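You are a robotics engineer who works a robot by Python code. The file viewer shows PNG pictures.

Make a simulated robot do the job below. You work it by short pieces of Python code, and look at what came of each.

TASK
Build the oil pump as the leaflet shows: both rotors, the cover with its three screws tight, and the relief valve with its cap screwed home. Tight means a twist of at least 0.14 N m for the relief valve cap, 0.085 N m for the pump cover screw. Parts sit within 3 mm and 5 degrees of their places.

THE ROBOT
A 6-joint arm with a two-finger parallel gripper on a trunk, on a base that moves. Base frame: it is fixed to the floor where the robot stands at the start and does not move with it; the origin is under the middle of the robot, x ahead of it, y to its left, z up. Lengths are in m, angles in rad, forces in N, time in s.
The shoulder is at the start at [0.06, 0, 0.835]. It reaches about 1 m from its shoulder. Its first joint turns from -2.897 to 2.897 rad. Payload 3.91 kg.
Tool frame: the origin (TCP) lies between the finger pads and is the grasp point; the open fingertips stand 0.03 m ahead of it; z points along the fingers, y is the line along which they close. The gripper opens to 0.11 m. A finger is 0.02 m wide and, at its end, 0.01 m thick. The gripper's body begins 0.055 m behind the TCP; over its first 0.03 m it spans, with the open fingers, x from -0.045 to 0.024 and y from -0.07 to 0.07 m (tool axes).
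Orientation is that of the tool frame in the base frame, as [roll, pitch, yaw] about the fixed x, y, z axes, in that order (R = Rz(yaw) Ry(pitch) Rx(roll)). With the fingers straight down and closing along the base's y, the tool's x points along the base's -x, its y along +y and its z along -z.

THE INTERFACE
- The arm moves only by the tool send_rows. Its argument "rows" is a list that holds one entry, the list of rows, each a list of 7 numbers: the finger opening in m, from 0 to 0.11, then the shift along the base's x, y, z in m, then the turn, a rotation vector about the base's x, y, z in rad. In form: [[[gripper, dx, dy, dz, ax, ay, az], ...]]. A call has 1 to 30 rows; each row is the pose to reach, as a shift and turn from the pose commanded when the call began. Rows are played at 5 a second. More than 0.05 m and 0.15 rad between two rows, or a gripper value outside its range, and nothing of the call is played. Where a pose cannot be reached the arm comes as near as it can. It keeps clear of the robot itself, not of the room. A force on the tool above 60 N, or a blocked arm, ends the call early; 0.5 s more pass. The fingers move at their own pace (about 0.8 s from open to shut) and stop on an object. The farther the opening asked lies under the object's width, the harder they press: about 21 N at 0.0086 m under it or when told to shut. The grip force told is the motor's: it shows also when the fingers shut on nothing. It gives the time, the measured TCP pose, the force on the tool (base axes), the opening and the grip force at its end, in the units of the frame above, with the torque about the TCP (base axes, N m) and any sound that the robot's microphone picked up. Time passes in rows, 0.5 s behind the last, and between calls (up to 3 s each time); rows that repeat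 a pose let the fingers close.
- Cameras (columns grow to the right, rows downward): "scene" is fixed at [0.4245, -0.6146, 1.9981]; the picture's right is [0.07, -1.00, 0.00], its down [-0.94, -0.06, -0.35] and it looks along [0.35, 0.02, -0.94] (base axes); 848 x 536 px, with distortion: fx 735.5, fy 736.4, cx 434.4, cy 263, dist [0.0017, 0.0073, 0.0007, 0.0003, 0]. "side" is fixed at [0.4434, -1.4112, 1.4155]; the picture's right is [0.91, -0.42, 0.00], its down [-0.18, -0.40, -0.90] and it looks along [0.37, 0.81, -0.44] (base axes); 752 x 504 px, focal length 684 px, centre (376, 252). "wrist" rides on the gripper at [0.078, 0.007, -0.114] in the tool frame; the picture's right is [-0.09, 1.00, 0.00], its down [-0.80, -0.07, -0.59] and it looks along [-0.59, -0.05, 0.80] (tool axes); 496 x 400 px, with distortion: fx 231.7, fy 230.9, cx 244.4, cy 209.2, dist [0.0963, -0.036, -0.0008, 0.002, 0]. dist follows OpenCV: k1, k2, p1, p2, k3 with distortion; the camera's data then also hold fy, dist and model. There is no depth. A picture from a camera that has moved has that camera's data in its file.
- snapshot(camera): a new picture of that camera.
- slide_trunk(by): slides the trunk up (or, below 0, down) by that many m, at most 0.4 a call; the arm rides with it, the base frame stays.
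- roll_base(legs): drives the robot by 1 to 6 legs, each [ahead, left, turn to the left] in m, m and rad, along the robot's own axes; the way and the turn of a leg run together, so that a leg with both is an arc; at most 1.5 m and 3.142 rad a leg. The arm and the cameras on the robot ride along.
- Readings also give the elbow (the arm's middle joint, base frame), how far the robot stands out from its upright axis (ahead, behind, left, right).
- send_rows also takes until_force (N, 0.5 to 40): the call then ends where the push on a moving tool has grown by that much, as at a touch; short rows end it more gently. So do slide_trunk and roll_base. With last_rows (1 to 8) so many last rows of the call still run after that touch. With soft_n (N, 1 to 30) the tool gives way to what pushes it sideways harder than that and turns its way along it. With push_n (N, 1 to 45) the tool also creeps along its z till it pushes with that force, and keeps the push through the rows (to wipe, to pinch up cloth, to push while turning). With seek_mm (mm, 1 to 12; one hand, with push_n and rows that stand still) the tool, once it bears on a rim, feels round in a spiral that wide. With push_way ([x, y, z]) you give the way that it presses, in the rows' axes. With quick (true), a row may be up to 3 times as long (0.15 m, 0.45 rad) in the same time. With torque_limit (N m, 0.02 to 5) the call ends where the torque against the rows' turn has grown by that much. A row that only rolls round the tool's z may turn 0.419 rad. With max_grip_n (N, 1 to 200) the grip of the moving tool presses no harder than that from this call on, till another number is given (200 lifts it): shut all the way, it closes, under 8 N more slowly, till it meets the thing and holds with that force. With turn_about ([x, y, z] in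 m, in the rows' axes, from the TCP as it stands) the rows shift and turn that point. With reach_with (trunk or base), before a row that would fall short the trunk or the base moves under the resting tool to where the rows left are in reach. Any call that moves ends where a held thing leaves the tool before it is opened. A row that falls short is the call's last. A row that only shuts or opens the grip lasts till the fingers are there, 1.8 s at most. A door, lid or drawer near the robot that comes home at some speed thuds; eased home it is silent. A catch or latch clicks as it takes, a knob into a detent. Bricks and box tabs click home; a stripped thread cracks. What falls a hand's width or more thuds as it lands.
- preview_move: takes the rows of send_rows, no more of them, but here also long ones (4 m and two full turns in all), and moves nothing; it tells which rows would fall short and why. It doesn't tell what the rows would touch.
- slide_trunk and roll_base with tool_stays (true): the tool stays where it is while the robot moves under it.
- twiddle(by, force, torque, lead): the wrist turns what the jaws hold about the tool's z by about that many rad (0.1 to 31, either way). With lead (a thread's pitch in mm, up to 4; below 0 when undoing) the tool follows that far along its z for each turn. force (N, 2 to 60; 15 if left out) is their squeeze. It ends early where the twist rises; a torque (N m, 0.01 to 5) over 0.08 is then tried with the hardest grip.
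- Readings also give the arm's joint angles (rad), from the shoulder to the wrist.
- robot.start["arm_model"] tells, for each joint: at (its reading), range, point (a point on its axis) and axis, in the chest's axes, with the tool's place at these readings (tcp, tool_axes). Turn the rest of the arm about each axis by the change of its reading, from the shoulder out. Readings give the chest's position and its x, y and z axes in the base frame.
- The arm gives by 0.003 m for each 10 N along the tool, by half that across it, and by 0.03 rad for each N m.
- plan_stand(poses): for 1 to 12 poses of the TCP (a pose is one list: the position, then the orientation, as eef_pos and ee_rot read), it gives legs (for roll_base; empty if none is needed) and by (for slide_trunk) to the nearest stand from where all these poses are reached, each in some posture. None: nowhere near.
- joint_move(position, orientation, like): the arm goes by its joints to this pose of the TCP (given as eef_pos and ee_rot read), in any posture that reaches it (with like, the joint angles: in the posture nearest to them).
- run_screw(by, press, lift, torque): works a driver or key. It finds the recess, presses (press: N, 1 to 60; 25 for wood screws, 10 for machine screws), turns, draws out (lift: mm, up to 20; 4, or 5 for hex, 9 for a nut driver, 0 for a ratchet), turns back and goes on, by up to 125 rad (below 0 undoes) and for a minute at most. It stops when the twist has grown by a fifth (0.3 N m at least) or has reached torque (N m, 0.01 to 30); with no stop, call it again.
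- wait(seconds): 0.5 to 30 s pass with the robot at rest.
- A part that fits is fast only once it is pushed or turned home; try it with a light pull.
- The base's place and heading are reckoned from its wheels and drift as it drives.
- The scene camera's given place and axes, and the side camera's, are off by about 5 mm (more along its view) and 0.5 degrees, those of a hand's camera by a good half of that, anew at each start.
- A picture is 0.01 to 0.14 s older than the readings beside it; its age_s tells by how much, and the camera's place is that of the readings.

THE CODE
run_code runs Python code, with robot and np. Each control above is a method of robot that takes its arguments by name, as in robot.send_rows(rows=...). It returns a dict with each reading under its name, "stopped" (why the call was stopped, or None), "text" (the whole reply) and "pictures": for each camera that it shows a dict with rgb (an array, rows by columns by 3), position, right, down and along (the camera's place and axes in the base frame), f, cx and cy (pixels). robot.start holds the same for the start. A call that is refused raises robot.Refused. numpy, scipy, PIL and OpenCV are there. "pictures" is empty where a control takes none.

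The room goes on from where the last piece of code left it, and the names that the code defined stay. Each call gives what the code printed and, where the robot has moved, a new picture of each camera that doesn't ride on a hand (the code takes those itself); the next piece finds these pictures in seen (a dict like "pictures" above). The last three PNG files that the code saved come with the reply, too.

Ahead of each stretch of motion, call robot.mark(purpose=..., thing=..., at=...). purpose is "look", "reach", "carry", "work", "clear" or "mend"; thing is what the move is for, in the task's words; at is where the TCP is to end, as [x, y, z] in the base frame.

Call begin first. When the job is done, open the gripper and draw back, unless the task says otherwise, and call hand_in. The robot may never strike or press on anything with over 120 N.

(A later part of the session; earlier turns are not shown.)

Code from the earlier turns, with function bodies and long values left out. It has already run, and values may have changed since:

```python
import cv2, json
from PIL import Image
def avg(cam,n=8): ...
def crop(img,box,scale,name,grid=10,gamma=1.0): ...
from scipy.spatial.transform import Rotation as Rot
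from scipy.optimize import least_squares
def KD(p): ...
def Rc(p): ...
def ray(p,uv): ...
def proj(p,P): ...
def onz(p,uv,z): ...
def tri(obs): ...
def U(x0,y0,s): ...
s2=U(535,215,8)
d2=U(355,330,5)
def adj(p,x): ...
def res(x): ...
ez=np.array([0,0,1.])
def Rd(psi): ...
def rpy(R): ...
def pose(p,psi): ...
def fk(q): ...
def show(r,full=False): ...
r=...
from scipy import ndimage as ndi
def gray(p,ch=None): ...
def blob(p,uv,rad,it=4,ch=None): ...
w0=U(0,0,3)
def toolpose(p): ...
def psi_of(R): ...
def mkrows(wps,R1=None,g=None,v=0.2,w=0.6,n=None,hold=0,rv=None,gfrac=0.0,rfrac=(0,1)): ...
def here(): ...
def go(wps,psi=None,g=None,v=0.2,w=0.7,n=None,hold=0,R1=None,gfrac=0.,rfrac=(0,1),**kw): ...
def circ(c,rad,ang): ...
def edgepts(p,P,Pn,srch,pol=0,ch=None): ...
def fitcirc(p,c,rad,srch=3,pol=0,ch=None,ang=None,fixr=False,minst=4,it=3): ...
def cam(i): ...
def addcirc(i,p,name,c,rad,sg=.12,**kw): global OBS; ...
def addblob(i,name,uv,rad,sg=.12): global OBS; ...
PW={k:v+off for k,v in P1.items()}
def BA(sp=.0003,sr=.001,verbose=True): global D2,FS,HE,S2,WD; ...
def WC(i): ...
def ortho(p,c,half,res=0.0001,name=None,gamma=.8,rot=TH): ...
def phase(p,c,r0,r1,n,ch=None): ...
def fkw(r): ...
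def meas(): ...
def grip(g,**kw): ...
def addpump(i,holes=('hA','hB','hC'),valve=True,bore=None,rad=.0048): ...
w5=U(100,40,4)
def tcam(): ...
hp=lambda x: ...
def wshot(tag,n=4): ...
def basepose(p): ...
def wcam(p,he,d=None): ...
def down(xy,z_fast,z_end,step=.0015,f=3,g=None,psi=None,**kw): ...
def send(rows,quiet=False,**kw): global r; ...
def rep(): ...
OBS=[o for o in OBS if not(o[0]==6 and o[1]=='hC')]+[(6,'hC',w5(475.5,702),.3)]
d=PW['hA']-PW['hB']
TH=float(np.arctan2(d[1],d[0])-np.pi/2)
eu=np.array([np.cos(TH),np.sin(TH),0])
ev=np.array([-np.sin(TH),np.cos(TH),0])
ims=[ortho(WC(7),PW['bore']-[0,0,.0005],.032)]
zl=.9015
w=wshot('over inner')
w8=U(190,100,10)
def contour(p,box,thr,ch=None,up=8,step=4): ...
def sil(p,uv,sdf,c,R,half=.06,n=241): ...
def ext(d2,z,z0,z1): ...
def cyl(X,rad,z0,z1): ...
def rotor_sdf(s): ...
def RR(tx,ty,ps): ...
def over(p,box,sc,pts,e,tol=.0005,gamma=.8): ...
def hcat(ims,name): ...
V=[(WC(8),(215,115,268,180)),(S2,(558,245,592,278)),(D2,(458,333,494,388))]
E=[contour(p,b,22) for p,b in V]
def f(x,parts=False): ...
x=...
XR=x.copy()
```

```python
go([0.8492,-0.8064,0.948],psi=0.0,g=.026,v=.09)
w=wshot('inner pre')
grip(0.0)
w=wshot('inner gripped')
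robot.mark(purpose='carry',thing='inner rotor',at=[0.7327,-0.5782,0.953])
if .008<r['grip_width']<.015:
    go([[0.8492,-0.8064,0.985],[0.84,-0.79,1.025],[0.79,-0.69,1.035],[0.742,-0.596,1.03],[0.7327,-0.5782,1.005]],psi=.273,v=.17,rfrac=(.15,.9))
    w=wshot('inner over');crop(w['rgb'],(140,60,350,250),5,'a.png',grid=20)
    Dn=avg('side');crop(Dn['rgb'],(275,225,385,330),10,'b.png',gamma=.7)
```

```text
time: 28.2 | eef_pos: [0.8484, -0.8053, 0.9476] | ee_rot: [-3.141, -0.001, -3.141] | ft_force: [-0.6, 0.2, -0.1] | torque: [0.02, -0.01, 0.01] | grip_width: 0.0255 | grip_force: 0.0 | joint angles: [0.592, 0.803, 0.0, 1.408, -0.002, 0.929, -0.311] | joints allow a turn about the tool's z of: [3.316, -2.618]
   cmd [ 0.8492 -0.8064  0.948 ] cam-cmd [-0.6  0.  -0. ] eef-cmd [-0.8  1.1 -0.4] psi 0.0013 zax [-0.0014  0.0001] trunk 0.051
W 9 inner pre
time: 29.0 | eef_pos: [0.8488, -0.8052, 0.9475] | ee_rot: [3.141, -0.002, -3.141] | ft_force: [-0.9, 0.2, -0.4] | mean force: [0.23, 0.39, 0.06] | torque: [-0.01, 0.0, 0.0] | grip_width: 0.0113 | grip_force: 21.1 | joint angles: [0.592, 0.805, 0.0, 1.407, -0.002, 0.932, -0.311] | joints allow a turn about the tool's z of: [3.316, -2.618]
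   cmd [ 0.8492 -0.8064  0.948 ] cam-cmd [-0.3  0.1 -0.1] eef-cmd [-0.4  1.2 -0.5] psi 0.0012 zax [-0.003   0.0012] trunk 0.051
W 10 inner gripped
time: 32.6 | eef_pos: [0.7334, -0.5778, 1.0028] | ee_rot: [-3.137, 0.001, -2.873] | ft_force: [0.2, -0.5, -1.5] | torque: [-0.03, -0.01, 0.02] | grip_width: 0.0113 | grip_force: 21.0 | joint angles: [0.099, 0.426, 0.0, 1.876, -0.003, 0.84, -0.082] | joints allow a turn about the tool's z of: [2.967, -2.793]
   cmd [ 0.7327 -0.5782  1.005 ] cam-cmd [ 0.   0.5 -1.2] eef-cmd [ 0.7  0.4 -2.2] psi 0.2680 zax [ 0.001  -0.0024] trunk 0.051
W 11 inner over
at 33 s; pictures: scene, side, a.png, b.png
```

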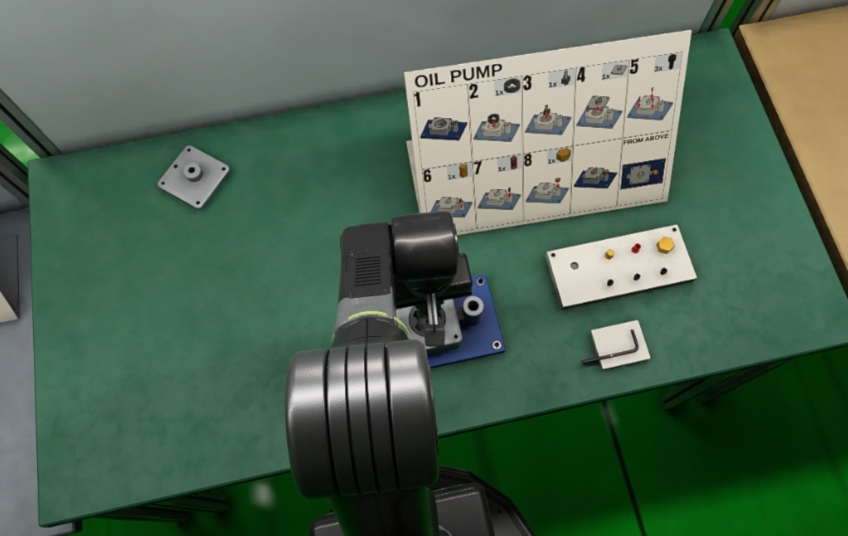

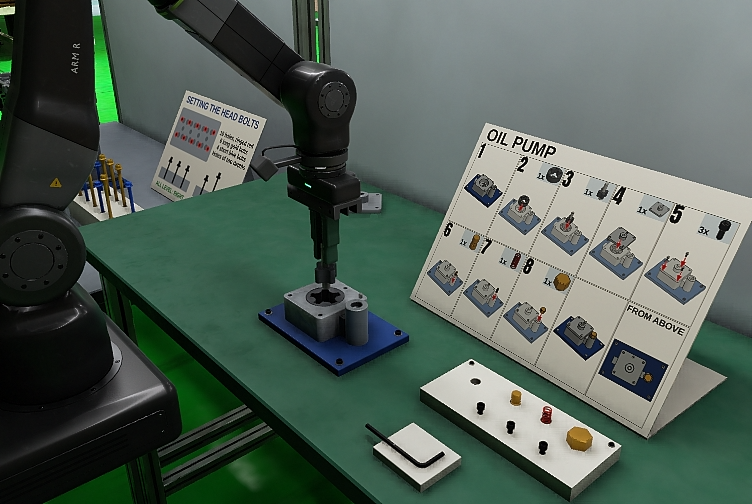

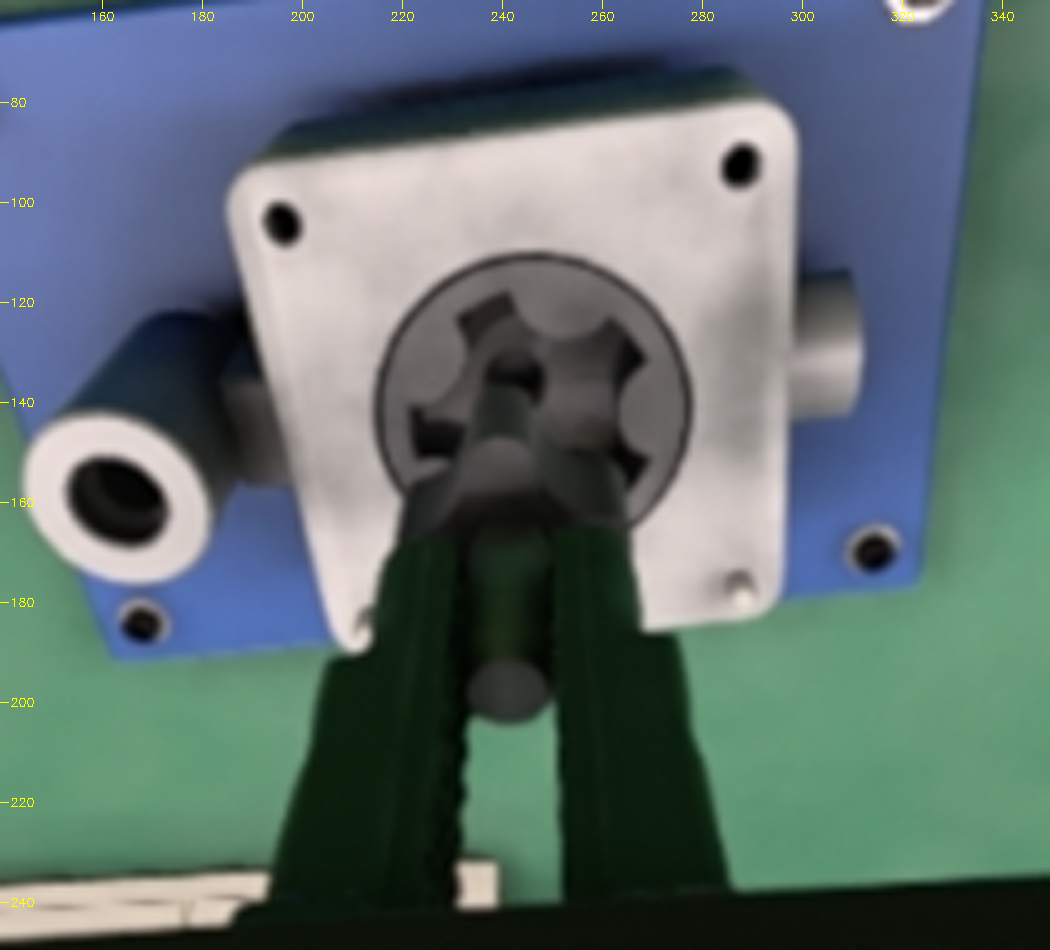

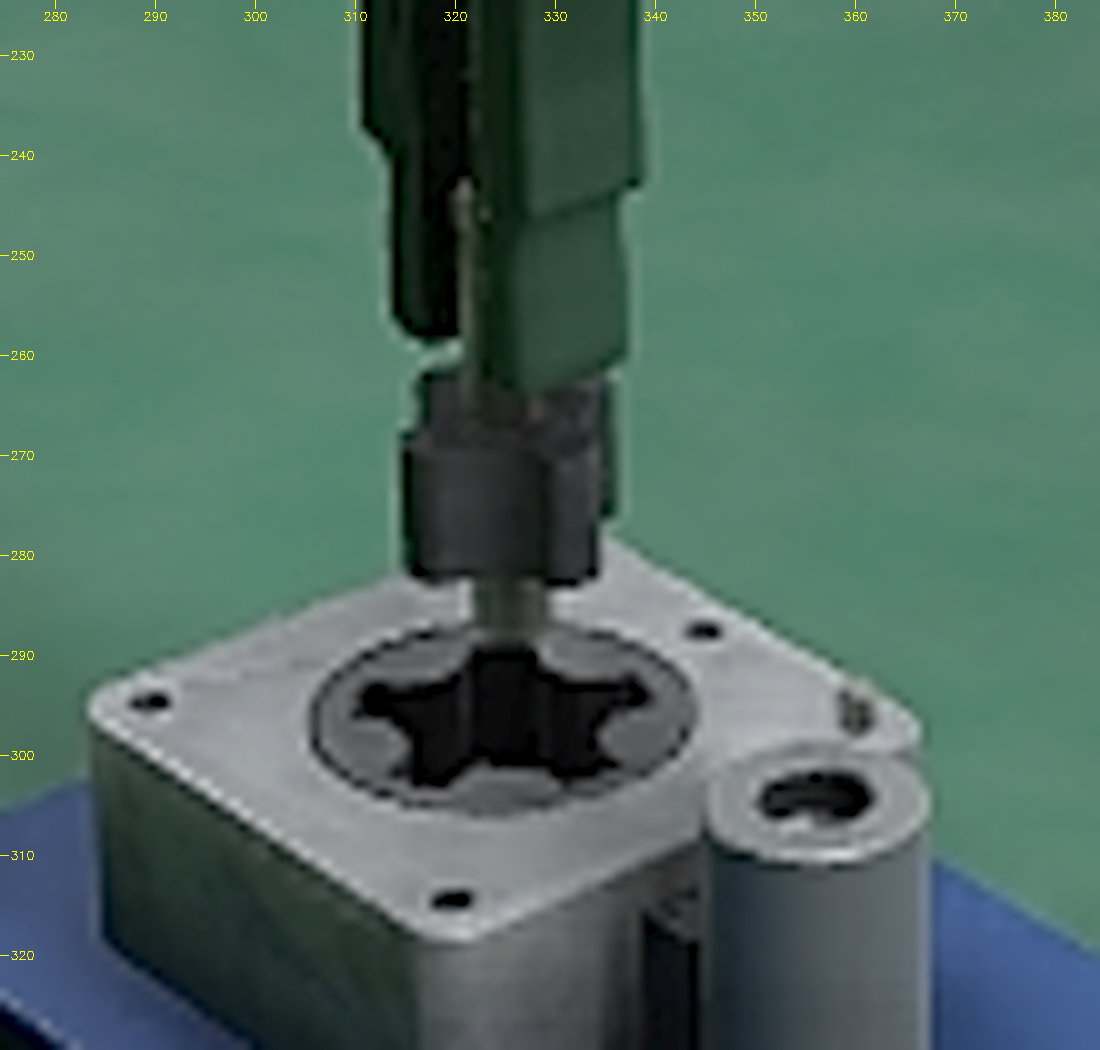

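```python
addpump(11,('hA','hB'),bore=.27+np.pi+np.linspace(-1.9,1.9,60))
for i in(9,10): addblob(i,'tbolt',proj(WC(i),PW['tbolt']),6,.25)
BA(.0005,.002,False)
def drawrotor(p,c,R,box,sc,gamma=.55):
    im=crop(p['rgb'],box,sc,None,grid=0,gamma=gamma);th=np.linspace(0,2*np.pi,100);r0,a,b,h,rs=XR[6:11]
    rr=r0+a*np.cos(4*th)+b*np.cos(8*th)
    for rad,z,st in((rr,0,1),(rr,-h,1),(rs,.036,4),(rs,-h-.016,4)):
        P=c+np.c_[rad*np.cos(th),rad*np.sin(th),z+0*th][::st]@R.T
        for q in proj(p,P): cv2.circle(im,(int((q[0]-box[0]+.5)*sc),int((q[1]-box[1]+.5)*sc)),1,(255,0,0),-1)
    return im
p9=WC(9);ct=p9['R'].T@(XR[:3]-p9['t']);Rt=p9['R'].T@RR(*XR[3:6]);print(ct)
ims=[]
for i in(9,10,11):
    p=WC(i);ims.append(drawrotor(p,p['t']+p['R']@ct,p['R']@Rt,(212,125,272,210),8))
p=WC(11);c=p['t']+p['R']@ct;print(c,p['R']@Rt)
hcat(ims,'a.png')
hcat([drawrotor(D2|{'rgb':Dn['rgb']},c,p['R']@Rt,(305,235,345,300),14)],'b.png')
print(phase(p,PW['bore'],.0205,.022,5))
```

```text
11 valve [ 0.7528 -0.6441  0.9282] r 8.37 e 0.08 90
11 bore [ 0.7318 -0.5749  0.9107] r 28.91 e 0.07 60
cost 39.165227954624974 188 HE [ 0.2436  1.6608  0.9886 -1.3483  2.7176 -1.4459] sd [0.3728 0.3525 0.641  1.7501 2.0378 1.4482] fing [-0.6173 -0.4574]
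[-0.0004 -0.0003  0.0423]
[ 0.7336 -0.5781  0.9612] [[ 0.9563 -0.2924  0.0035]
 [ 0.2924  0.9563  0.0017]
 [-0.0039 -0.0006  1.    ]]
(np.float64(0.5826937766580355), np.float64(13.754866152669292))
at 33 s; pictures: a.png, b.png
```

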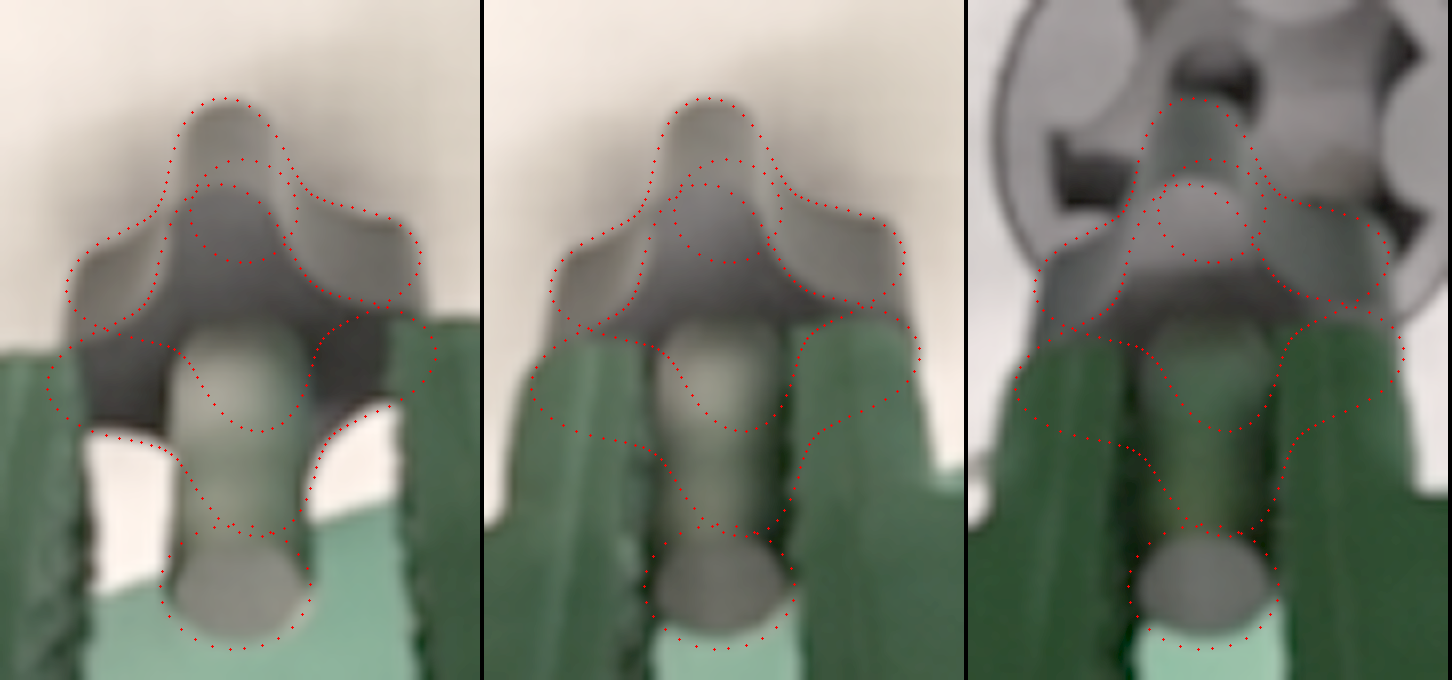

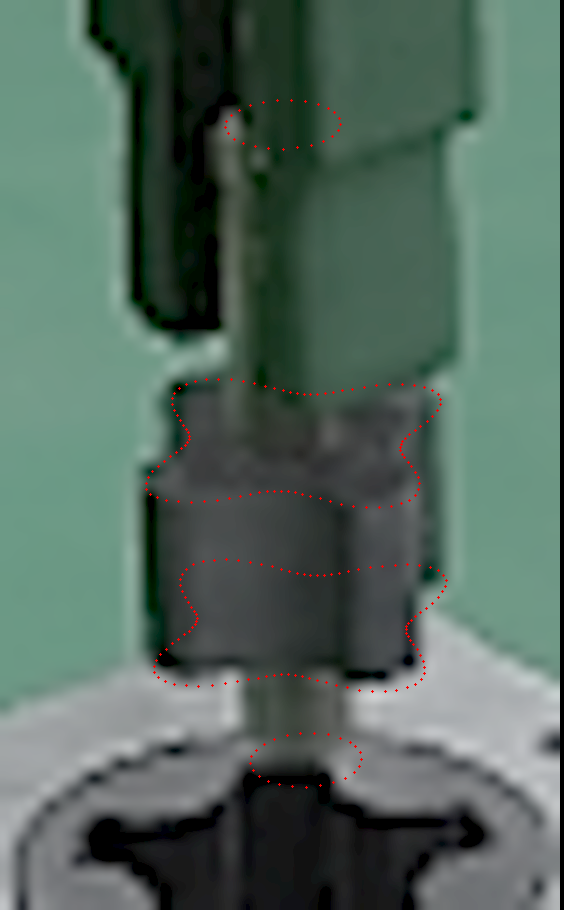

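```python
robot.mark(purpose='carry',thing='inner rotor',at=[0.7324,-0.5783,0.952])
down([0.7324,-0.5783],0.978,0.949,.002,f=4,psi=.277)
w=wshot('inner in');crop(w['rgb'],(140,60,350,250),5,'a.png',grid=20)
Dn=avg('side');crop(Dn['rgb'],(275,225,385,330),10,'b.png',gamma=.7)
```

```text
time: 37.5 | eef_pos: [0.7333, -0.5787, 0.9513] | ee_rot: [-3.14, -0.002, -2.867] | ft_force: [0.2, 0.2, -1.8] | torque: [-0.01, 0.01, 0.01] | grip_width: 0.0113 | grip_force: 20.9 | joint angles: [0.099, 0.543, 0.0, 1.92, -0.005, 0.681, -0.091] | joints allow a turn about the tool's z of: [2.967, -2.793] | stopped in row 21: the force on the tool changed by as much as was asked; the commanded pose now lies on the row's line, as far along as the tool got
   cmd [ 0.7324 -0.5783  0.9514] cam-cmd [ 1.9 -0.3  0.1] eef-cmd [ 0.9 -0.4 -0.1] psi 0.2766 zax [-0.     -0.0038] trunk 0.051
W 12 inner in
at 38 s; pictures: scene, side, a.png, b.png
```

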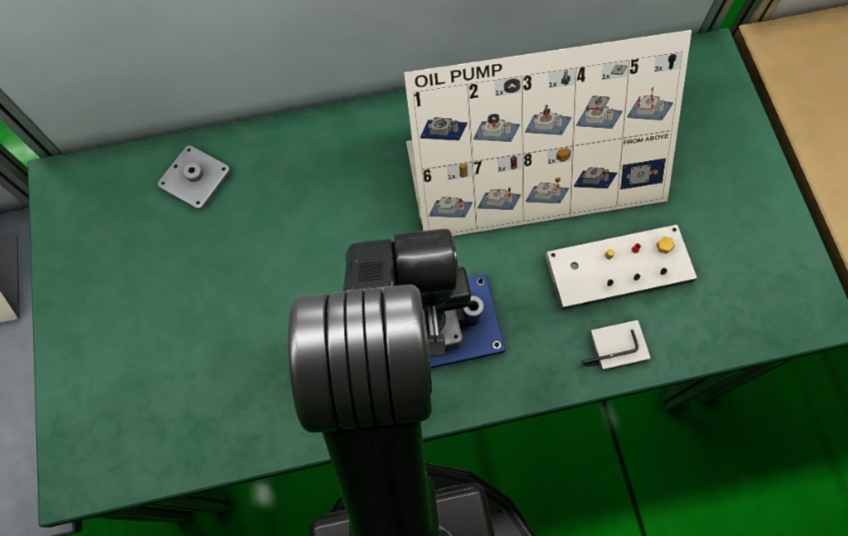

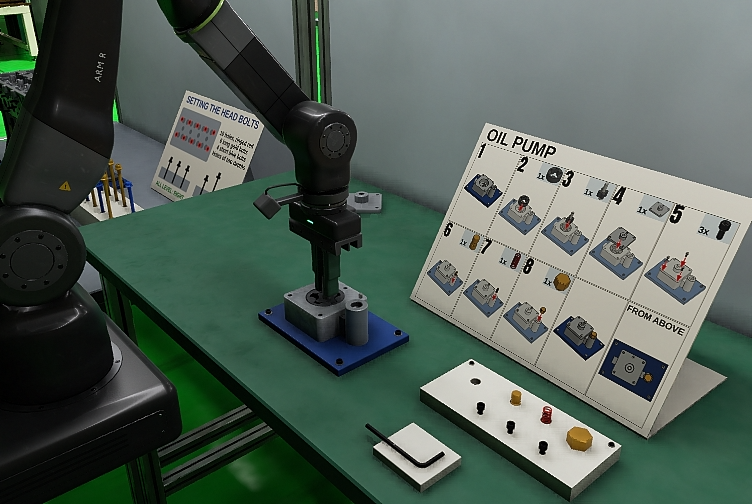

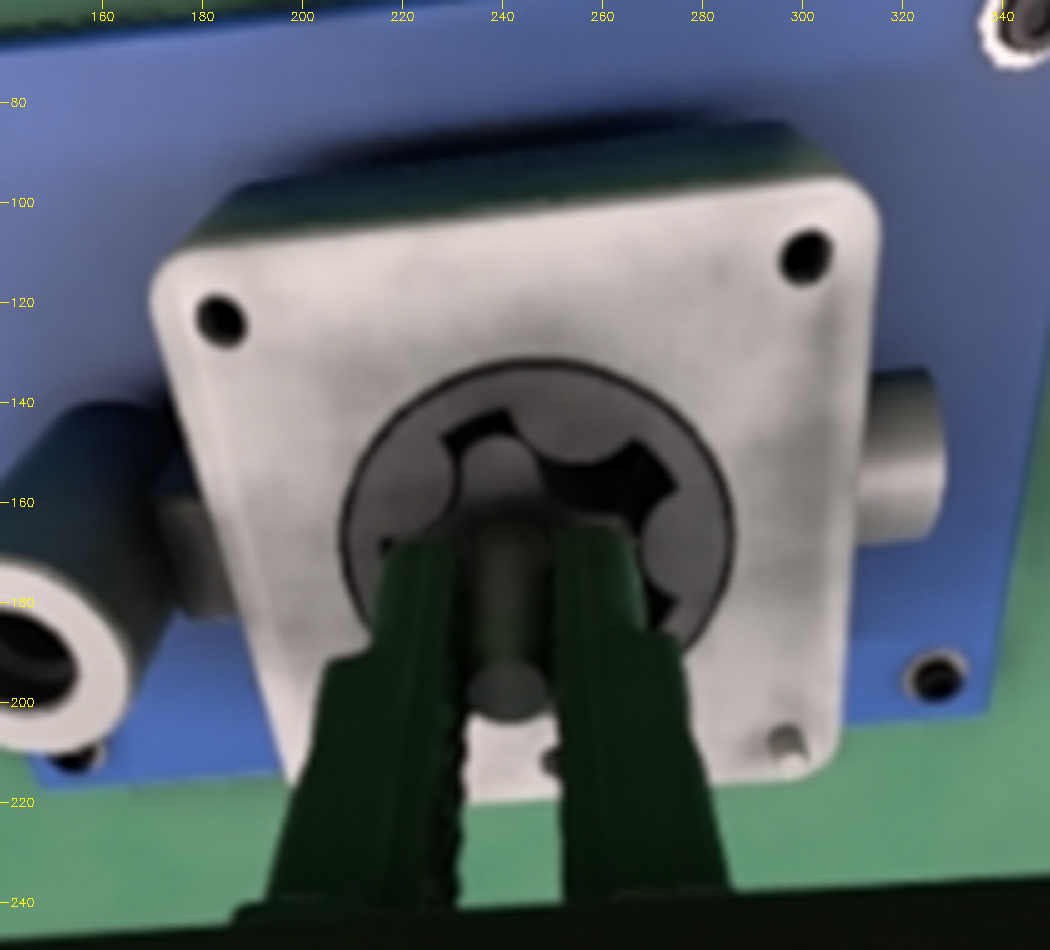

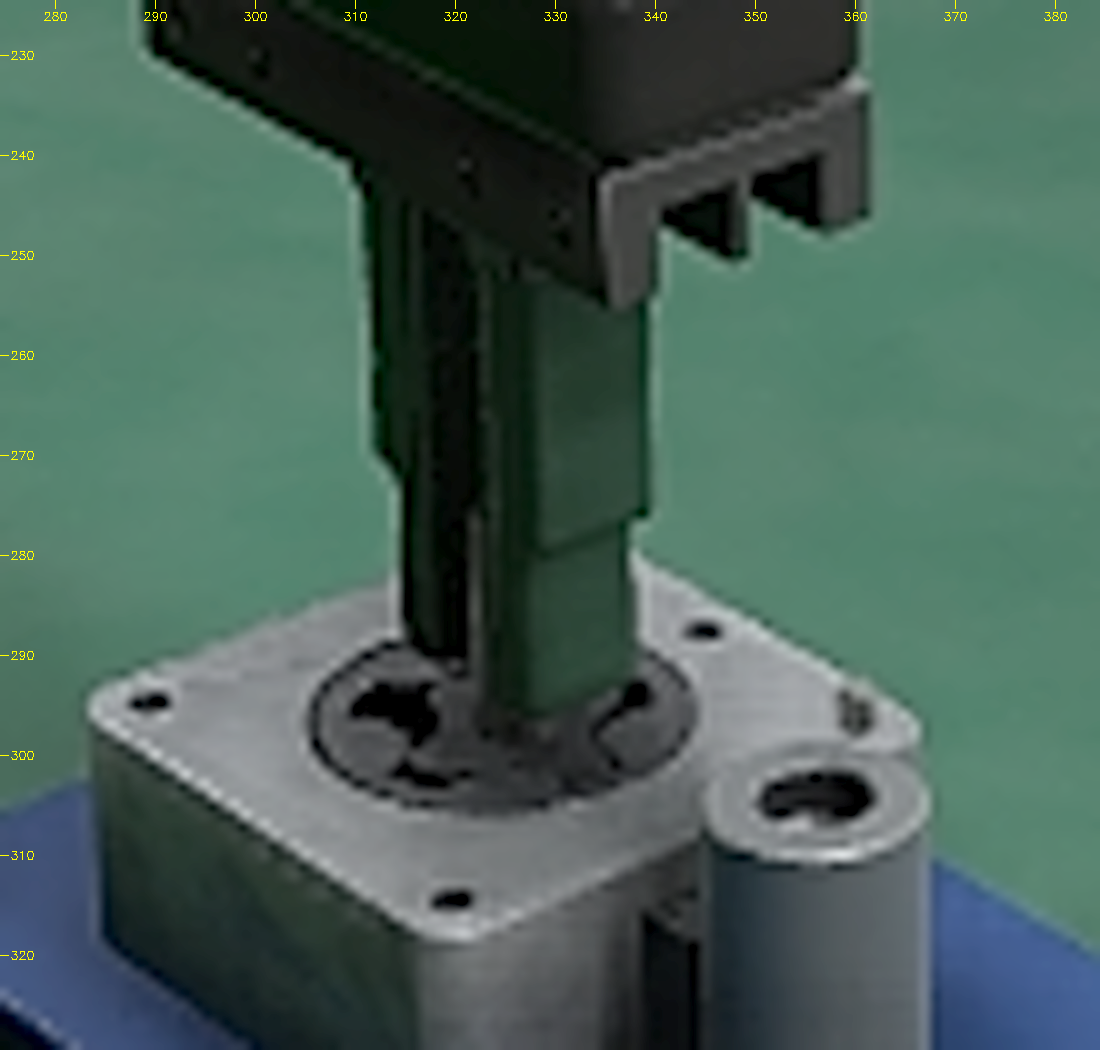

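```python
robot.mark(purpose='clear',thing='inner rotor',at=[0.7324,-0.5783,0.997])
grip(.03,quiet=True)
go([0.7324,-0.5783,0.997],psi=.292,g=.05,v=.12)
w=wshot('rotors in');crop(w['rgb'],(140,60,350,250),5,'a.png',grid=20)
d=(PW['c1']+PW['c2']-PW['c3']-PW['c4']);d2_=(PW['c1']+PW['c4']-PW['c3']-PW['c2']);psc=(np.arctan2(d[1],d[0])+np.arctan2(d2_[1],d2_[0])-np.pi/2)/2;print('cover yaw',psc)
rows=mkrows([[0.80,-0.44,1.005],[0.94,-0.21,0.965],[0.9708,-0.1538,0.945]],Rd(psc),.05,v=.24,w=.7)
pv=robot.preview_move(rows=[rows]);print(pv['text'])
```

```text
time: 39.2 | eef_pos: [0.7308, -0.5787, 0.9994] | ee_rot: [-3.139, -0.003, -2.852] | ft_force: [0.1, 0.3, 0.6] | torque: [0.03, 0.01, 0.03] | grip_width: 0.0504 | grip_force: 0.0 | joint angles: [0.099, 0.435, 0.0, 1.885, -0.003, 0.826, -0.106] | joints allow a turn about the tool's z of: [3.142, -2.793]
   cmd [ 0.7324 -0.5783  0.997 ] cam-cmd [-0.9 -1.5  1.7] eef-cmd [-1.6 -0.4  2.4] psi 0.2918 zax [-0.0034 -0.0045] trunk 0.051
W 13 rotors in
cover yaw 1.123045644763462
every row is in reach
at 39 s; pictures: scene, side, a.png
```

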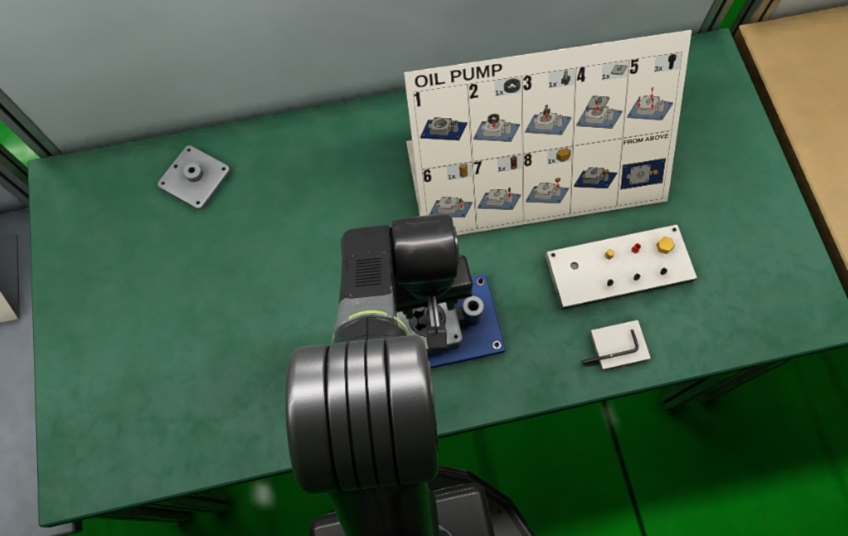

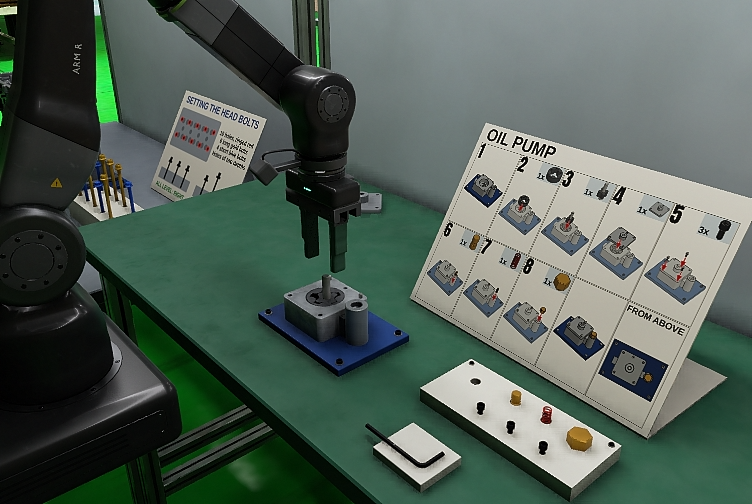

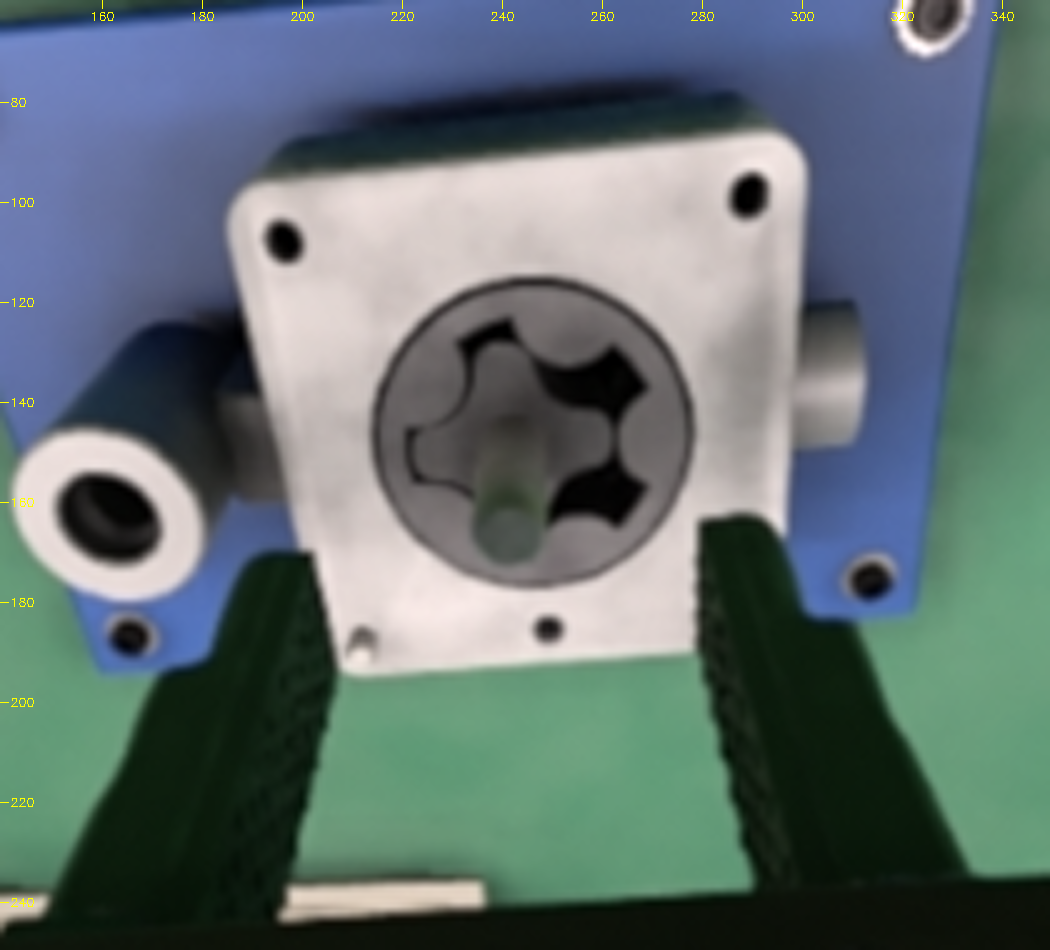

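```python
robot.mark(purpose='reach',thing='pump cover',at=[0.9708,-0.1538,0.903])
send(rows)
w=wshot('over cover');crop(w['rgb'],(140,60,350,250),5,'a.png',grid=20)
addpump(12,('hA','hB'),bore=.27+np.pi+np.linspace(-1.9,1.9,60))
addpump(13,bore=np.linspace(0,6.28,90))
```

```text
time: 42.1 | eef_pos: [0.972, -0.1513, 0.9468] | ee_rot: [-3.141, 0.0, -2.017] | ft_force: [0.4, -0.2, -0.6] | torque: [-0.02, 0.02, 0.01] | grip_width: 0.0504 | grip_force: 0.1 | joint angles: [-0.417, 1.253, 0.0, 0.464, 0.0, 1.422, -0.426] | joints allow a turn about the tool's z of: [3.316, -2.443]
   cmd [ 0.9708 -0.1538  0.945 ] cam-cmd [0.5 1.8 1.4] eef-cmd [1.2 2.5 1.8] psi 1.1216 zax [-0.0007 -0.0026] trunk 0.051
W 14 over cover
12 valve [ 0.7529 -0.6442  0.9282] r 8.43 e 0.08 90
12 bore [ 0.7322 -0.5752  0.9108] r 28.79 e 0.07 60
13 valve [ 0.7531 -0.6447  0.9282] r 8.38 e 0.08 90
13 bore [ 0.7322 -0.5756  0.9108] r 28.76 e 0.08 90
at 42 s; pictures: scene, side, a.png
```

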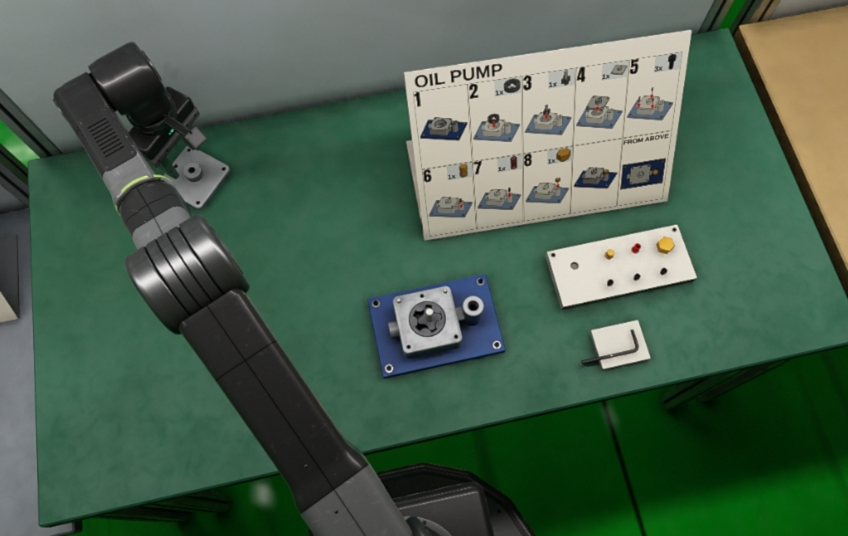

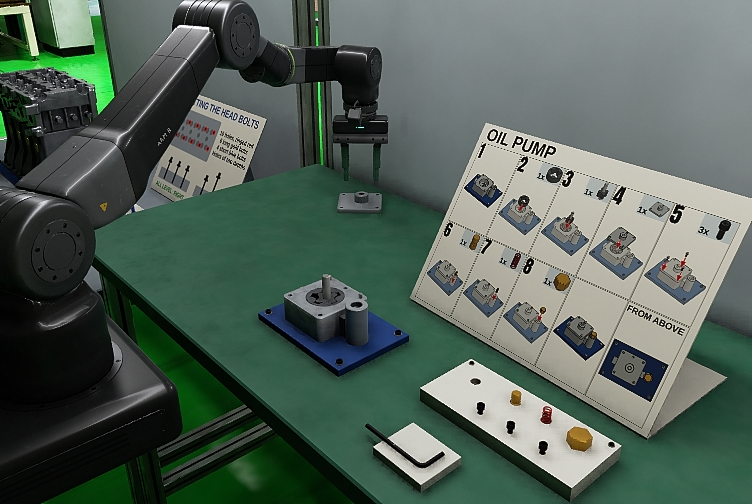

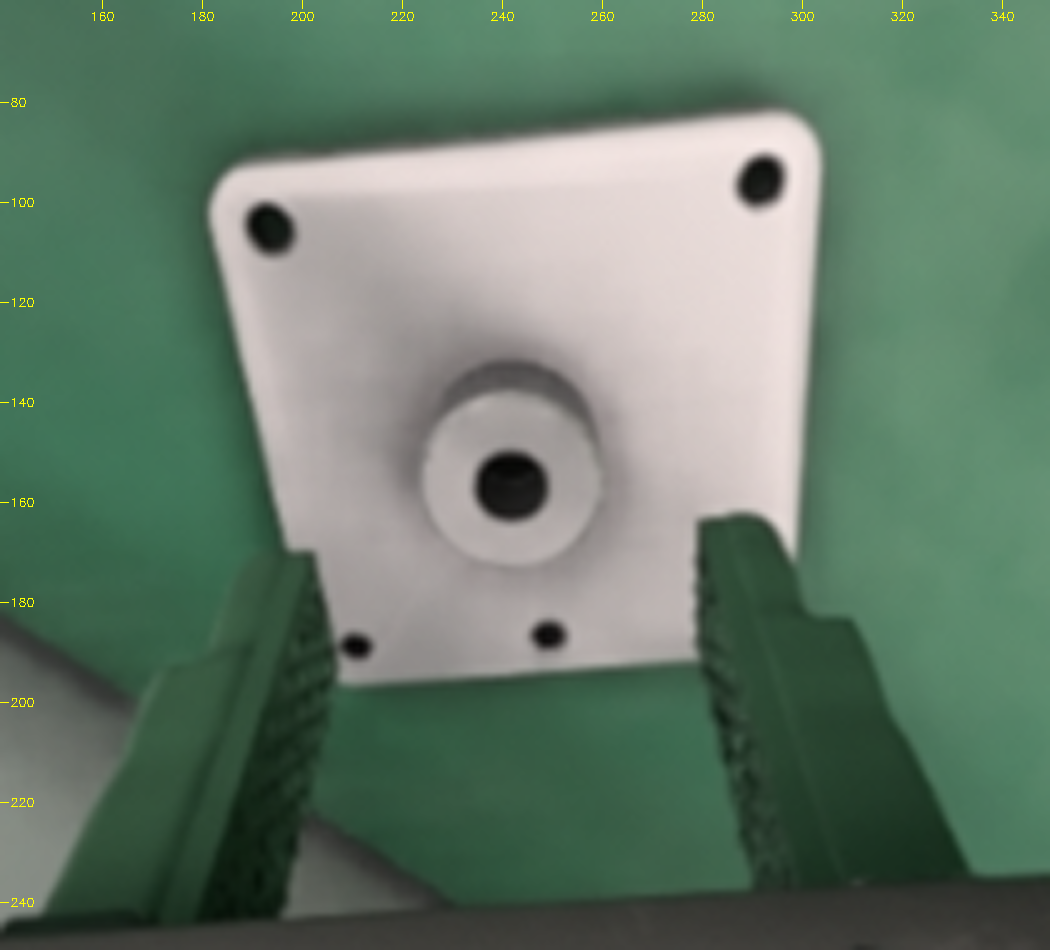

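```python
wq=U(140,60,5)
p=WC(14)
for k,v in {'c4':(761,181),'c3':(270,229),'c2':(356,646)}.items():
    addcirc(14,p,k,onz(p,wq(*v),PW[k][2]),.0032,pol=1,srch=2,sg=.15)
addcirc(14,p,'cboss',onz(p,wq(511,486),PW['cboss'][2]),.006,pol=1,srch=2,sg=.15)
BA(.0005,.002,False)
for k in('c1','c2','c3','c4','cboss','bore'): print(k,PW[k])
print(np.round(WD[14]*1e3,2))
p=WC(14);print(p['t'],p['R'][:,2],fitcirc(p,PW['cboss'],.015))
d=PW['c4']-PW['c3'];print(np.arctan2(d[1],d[0])-np.pi/2,np.linalg.norm(d))
Sn=avg('scene');Dn=avg('side')
hcat([crop(Sn['rgb'],(405,295,450,340),14,None),crop(Dn['rgb'],(305,268,350,313),14,None)],'a.png')
print(fitcirc(WC(13),[.7327,-.5782,.9445],.0055,srch=2),fitcirc(S2|{'rgb':Sn['rgb']},[.7327,-.5782,.9445],.0055,srch=2,pol=-1))
```

```text
14 c4 [ 0.9183 -0.1706  0.8696] r 3.31 e 0.07 90
14 c3 [ 0.9841 -0.2023  0.8698] r 3.49 e 0.06 90
14 c2 [ 1.0157 -0.1363  0.8699] r 2.60 e 0.01 90
14 cboss [ 0.9703 -0.1547  0.8854] r 5.81 e 0.01 90
cost 45.19808311705814 214 HE [ 0.1956  1.8481  0.9425 -0.1543  3.3656 -1.3893] sd [0.3553 0.327  0.6255 1.6362 1.9084 1.2455] fing [-0.6125 -0.4158]
c1 [ 0.9503 -0.1032  0.8689]
c2 [ 1.0166 -0.1354  0.8691]
c3 [ 0.9848 -0.2019  0.869 ]
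c4 [ 0.9184 -0.17    0.8689]
cboss [ 0.9709 -0.1538  0.8843]
bore [ 0.7317 -0.5751  0.9108]
[ 0.18  0.28  0.55  0.5  -0.48  0.15]
[ 0.9716 -0.152   0.9467] [ 0.0004 -0.0005 -1.    ] (array([ 0.9705, -0.1546,  0.8843]), np.float64(0.014360988410369313), np.float64(0.22058012006917221), 90)
1.1223327255400308 0.07367383809060257
(array([ 0.7323, -0.5787,  0.9445]), np.float64(0.006193029375112493), np.float64(0.17014339755970237), 87) (array([ 0.7335, -0.5786,  0.9445]), np.float64(0.005223924767074548), np.float64(0.14136025968513852), 90)
at 42 s; pictures: a.png
```

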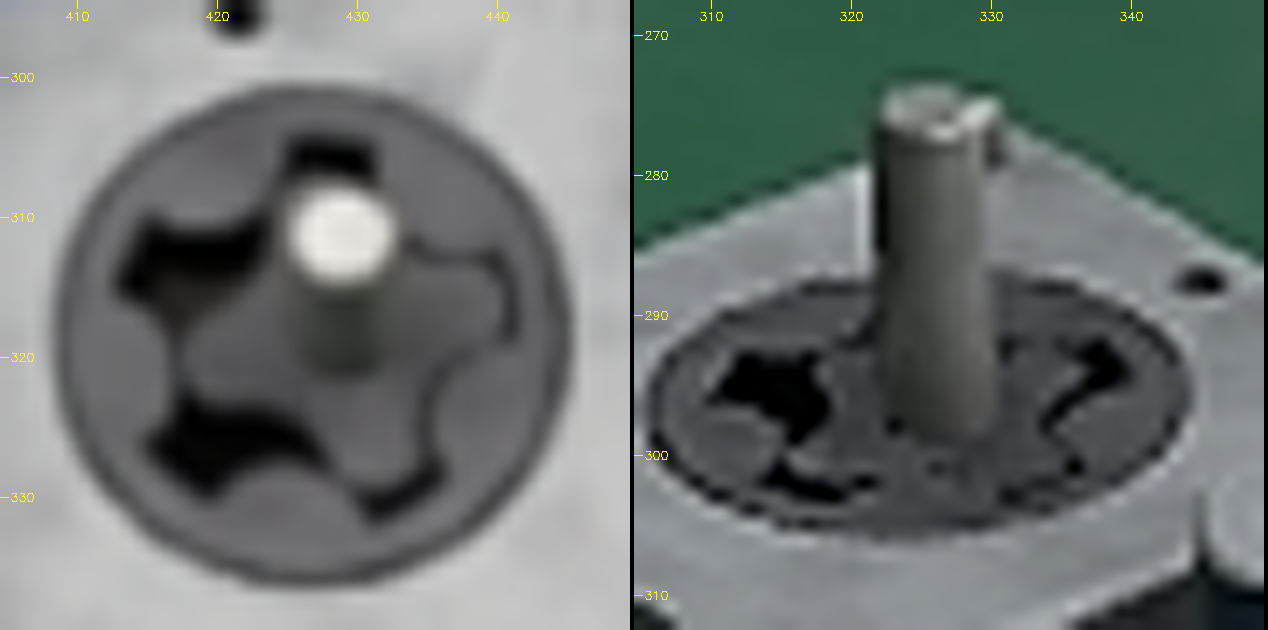

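```python
go([0.9703,-0.1552,0.9015],psi=1.1225,g=.042,v=.09)
w=wshot('cover pre');p=WC(-1)
c=fitcirc(p,PW['cboss'],.006,pol=1)[0];ct=p['R'].T@(c-p['t']);print(ct)
if np.abs(ct[:2]).max()<.0025:
    grip(0.0)
    w=wshot('cover gripped');p=WC(-1);c=fitcirc(p,PW['cboss'],.006,pol=1)[0];ct=p['R'].T@(c-p['t']);print(ct)
crop(w['rgb'],(140,60,350,250),5,'a.png',grid=20)
```

```text
time: 43.9 | eef_pos: [0.9706, -0.1523, 0.9015] | ee_rot: [-3.14, 0.0, -2.017] | ft_force: [1.0, 0.2, 0.3] | torque: [0.02, -0.01, 0.03] | grip_width: 0.0425 | grip_force: 0.1 | joint angles: [-0.415, 1.297, 0.0, 0.503, -0.002, 1.34, -0.428] | joints allow a turn about the tool's z of: [3.316, -2.443]
   cmd [ 0.9703 -0.1552  0.9015] cam-cmd [-1.   1.5  1. ] eef-cmd [0.3 2.9 0. ] psi 1.1239 zax [-0.0001 -0.0009] trunk 0.051
W 15 cover pre
[-0.001  -0.0004  0.0176]
time: 44.9 | eef_pos: [0.9716, -0.1534, 0.9035] | ee_rot: [-3.142, -0.003, -2.018] | ft_force: [-0.2, -1.2, 0.5] | mean force: [0.16, -0.07, 0.29] | torque: [0.1, 0.05, -0.06] | grip_width: 0.0297 | grip_force: 20.9 | joint angles: [-0.415, 1.3, 0.0, 0.494, -0.002, 1.349, -0.428] | joints allow a turn about the tool's z of: [3.316, -2.443]
   cmd [ 0.9703 -0.1552  0.9015] cam-cmd [0.9 0.7 0.6] eef-cmd [1.3 1.8 2. ] psi 1.1236 zax [-0.0011 -0.0023] trunk 0.051
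W 16 cover gripped
[-0.0003 -0.0002  0.0182]
at 45 s; pictures: scene, side, a.png
```

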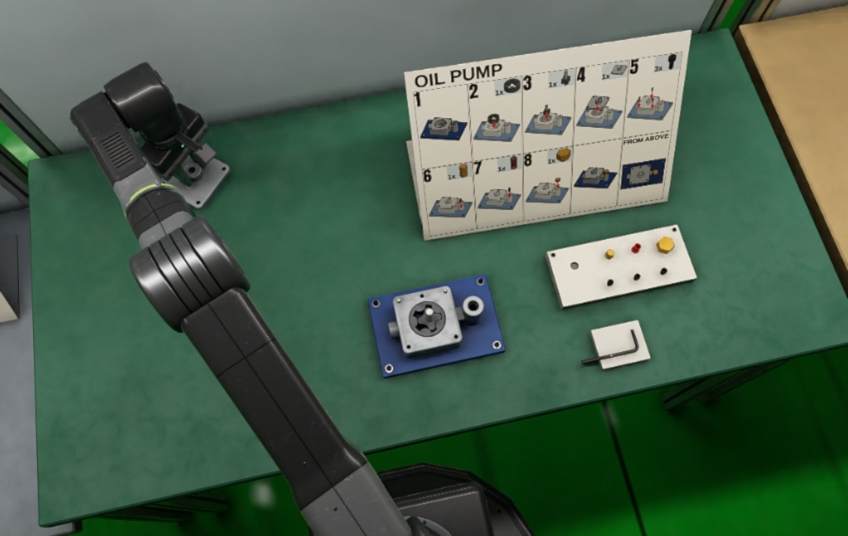

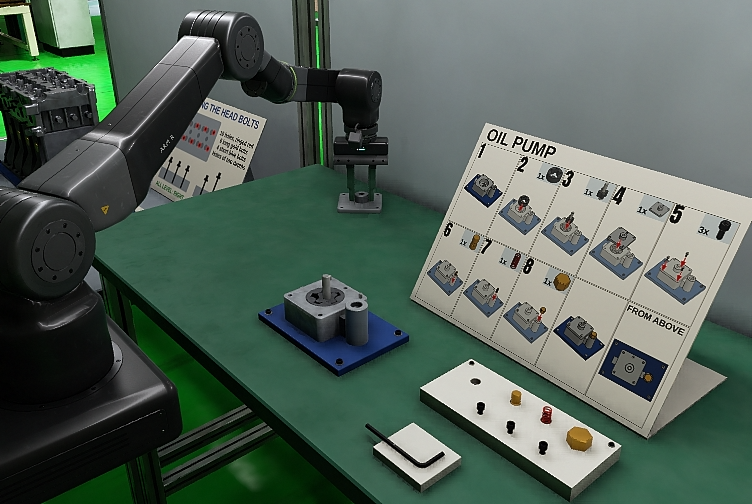

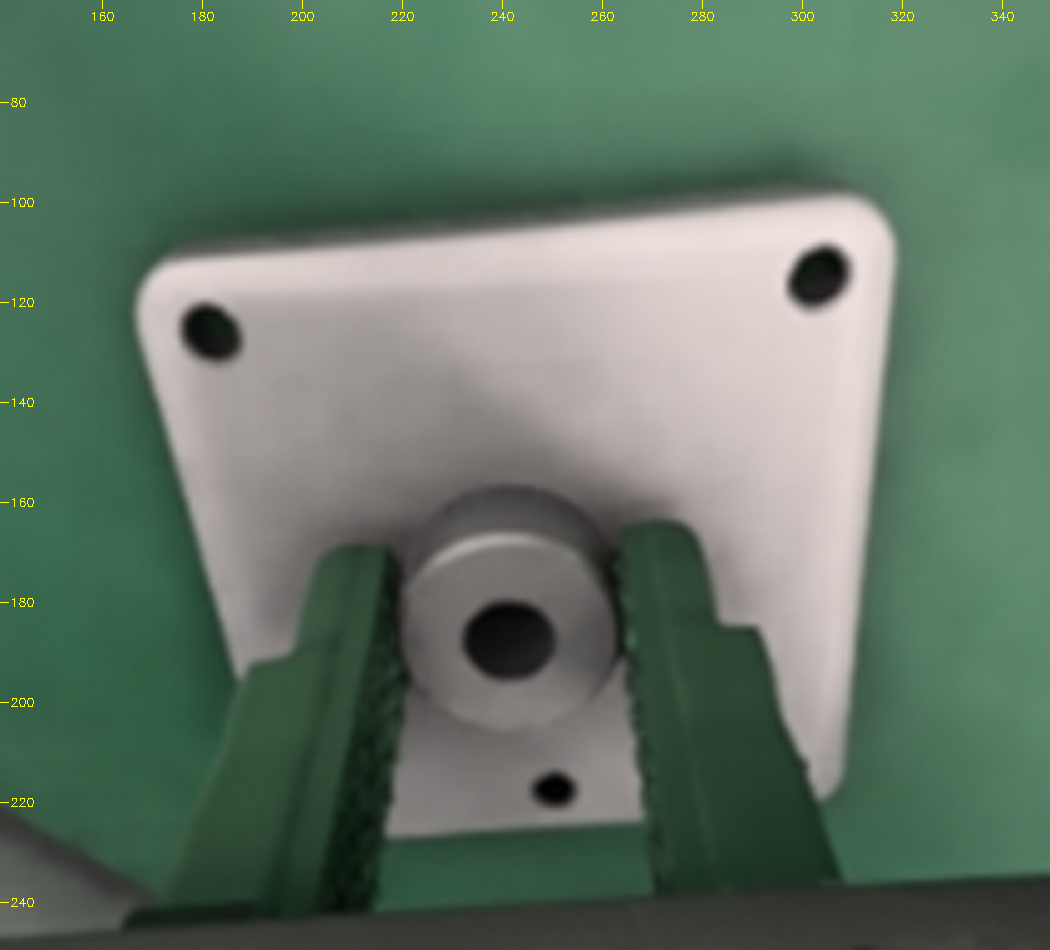

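```python
robot.mark(purpose='carry',thing='pump cover',at=[0.7327,-0.5785,0.952])
go([[0.968,-0.158,0.93],[0.92,-0.23,0.985],[0.79,-0.45,1.025],[0.745,-0.555,1.028],[0.7325,-0.5785,1.018]],psi=.295,v=.22,rfrac=(.08,.95))
w=wshot('cover over');crop(w['rgb'],(130,50,350,250),5,'a.png',grid=20)
Dn=avg('side');crop(Dn['rgb'],(270,215,385,330),9,'b.png',gamma=.7)
```

```text
time: 49.0 | eef_pos: [0.7309, -0.5782, 1.0188] | ee_rot: [-3.142, 0.001, -2.847] | ft_force: [-0.5, 0.5, -2.4] | torque: [-0.03, 0.02, 0.03] | grip_width: 0.0297 | grip_force: 20.9 | joint angles: [0.103, 0.391, 0.0, 1.864, 0.002, 0.885, -0.119] | joints allow a turn about the tool's z of: [3.142, -2.793]
   cmd [ 0.7325 -0.5785  1.018 ] cam-cmd [-3.3  1.5  1.3] eef-cmd [-1.6  0.3  0.8] psi 0.2966 zax [-0.0014  0.0017] trunk 0.051
W 17 cover over
at 49 s; pictures: scene, side, a.png, b.png
```

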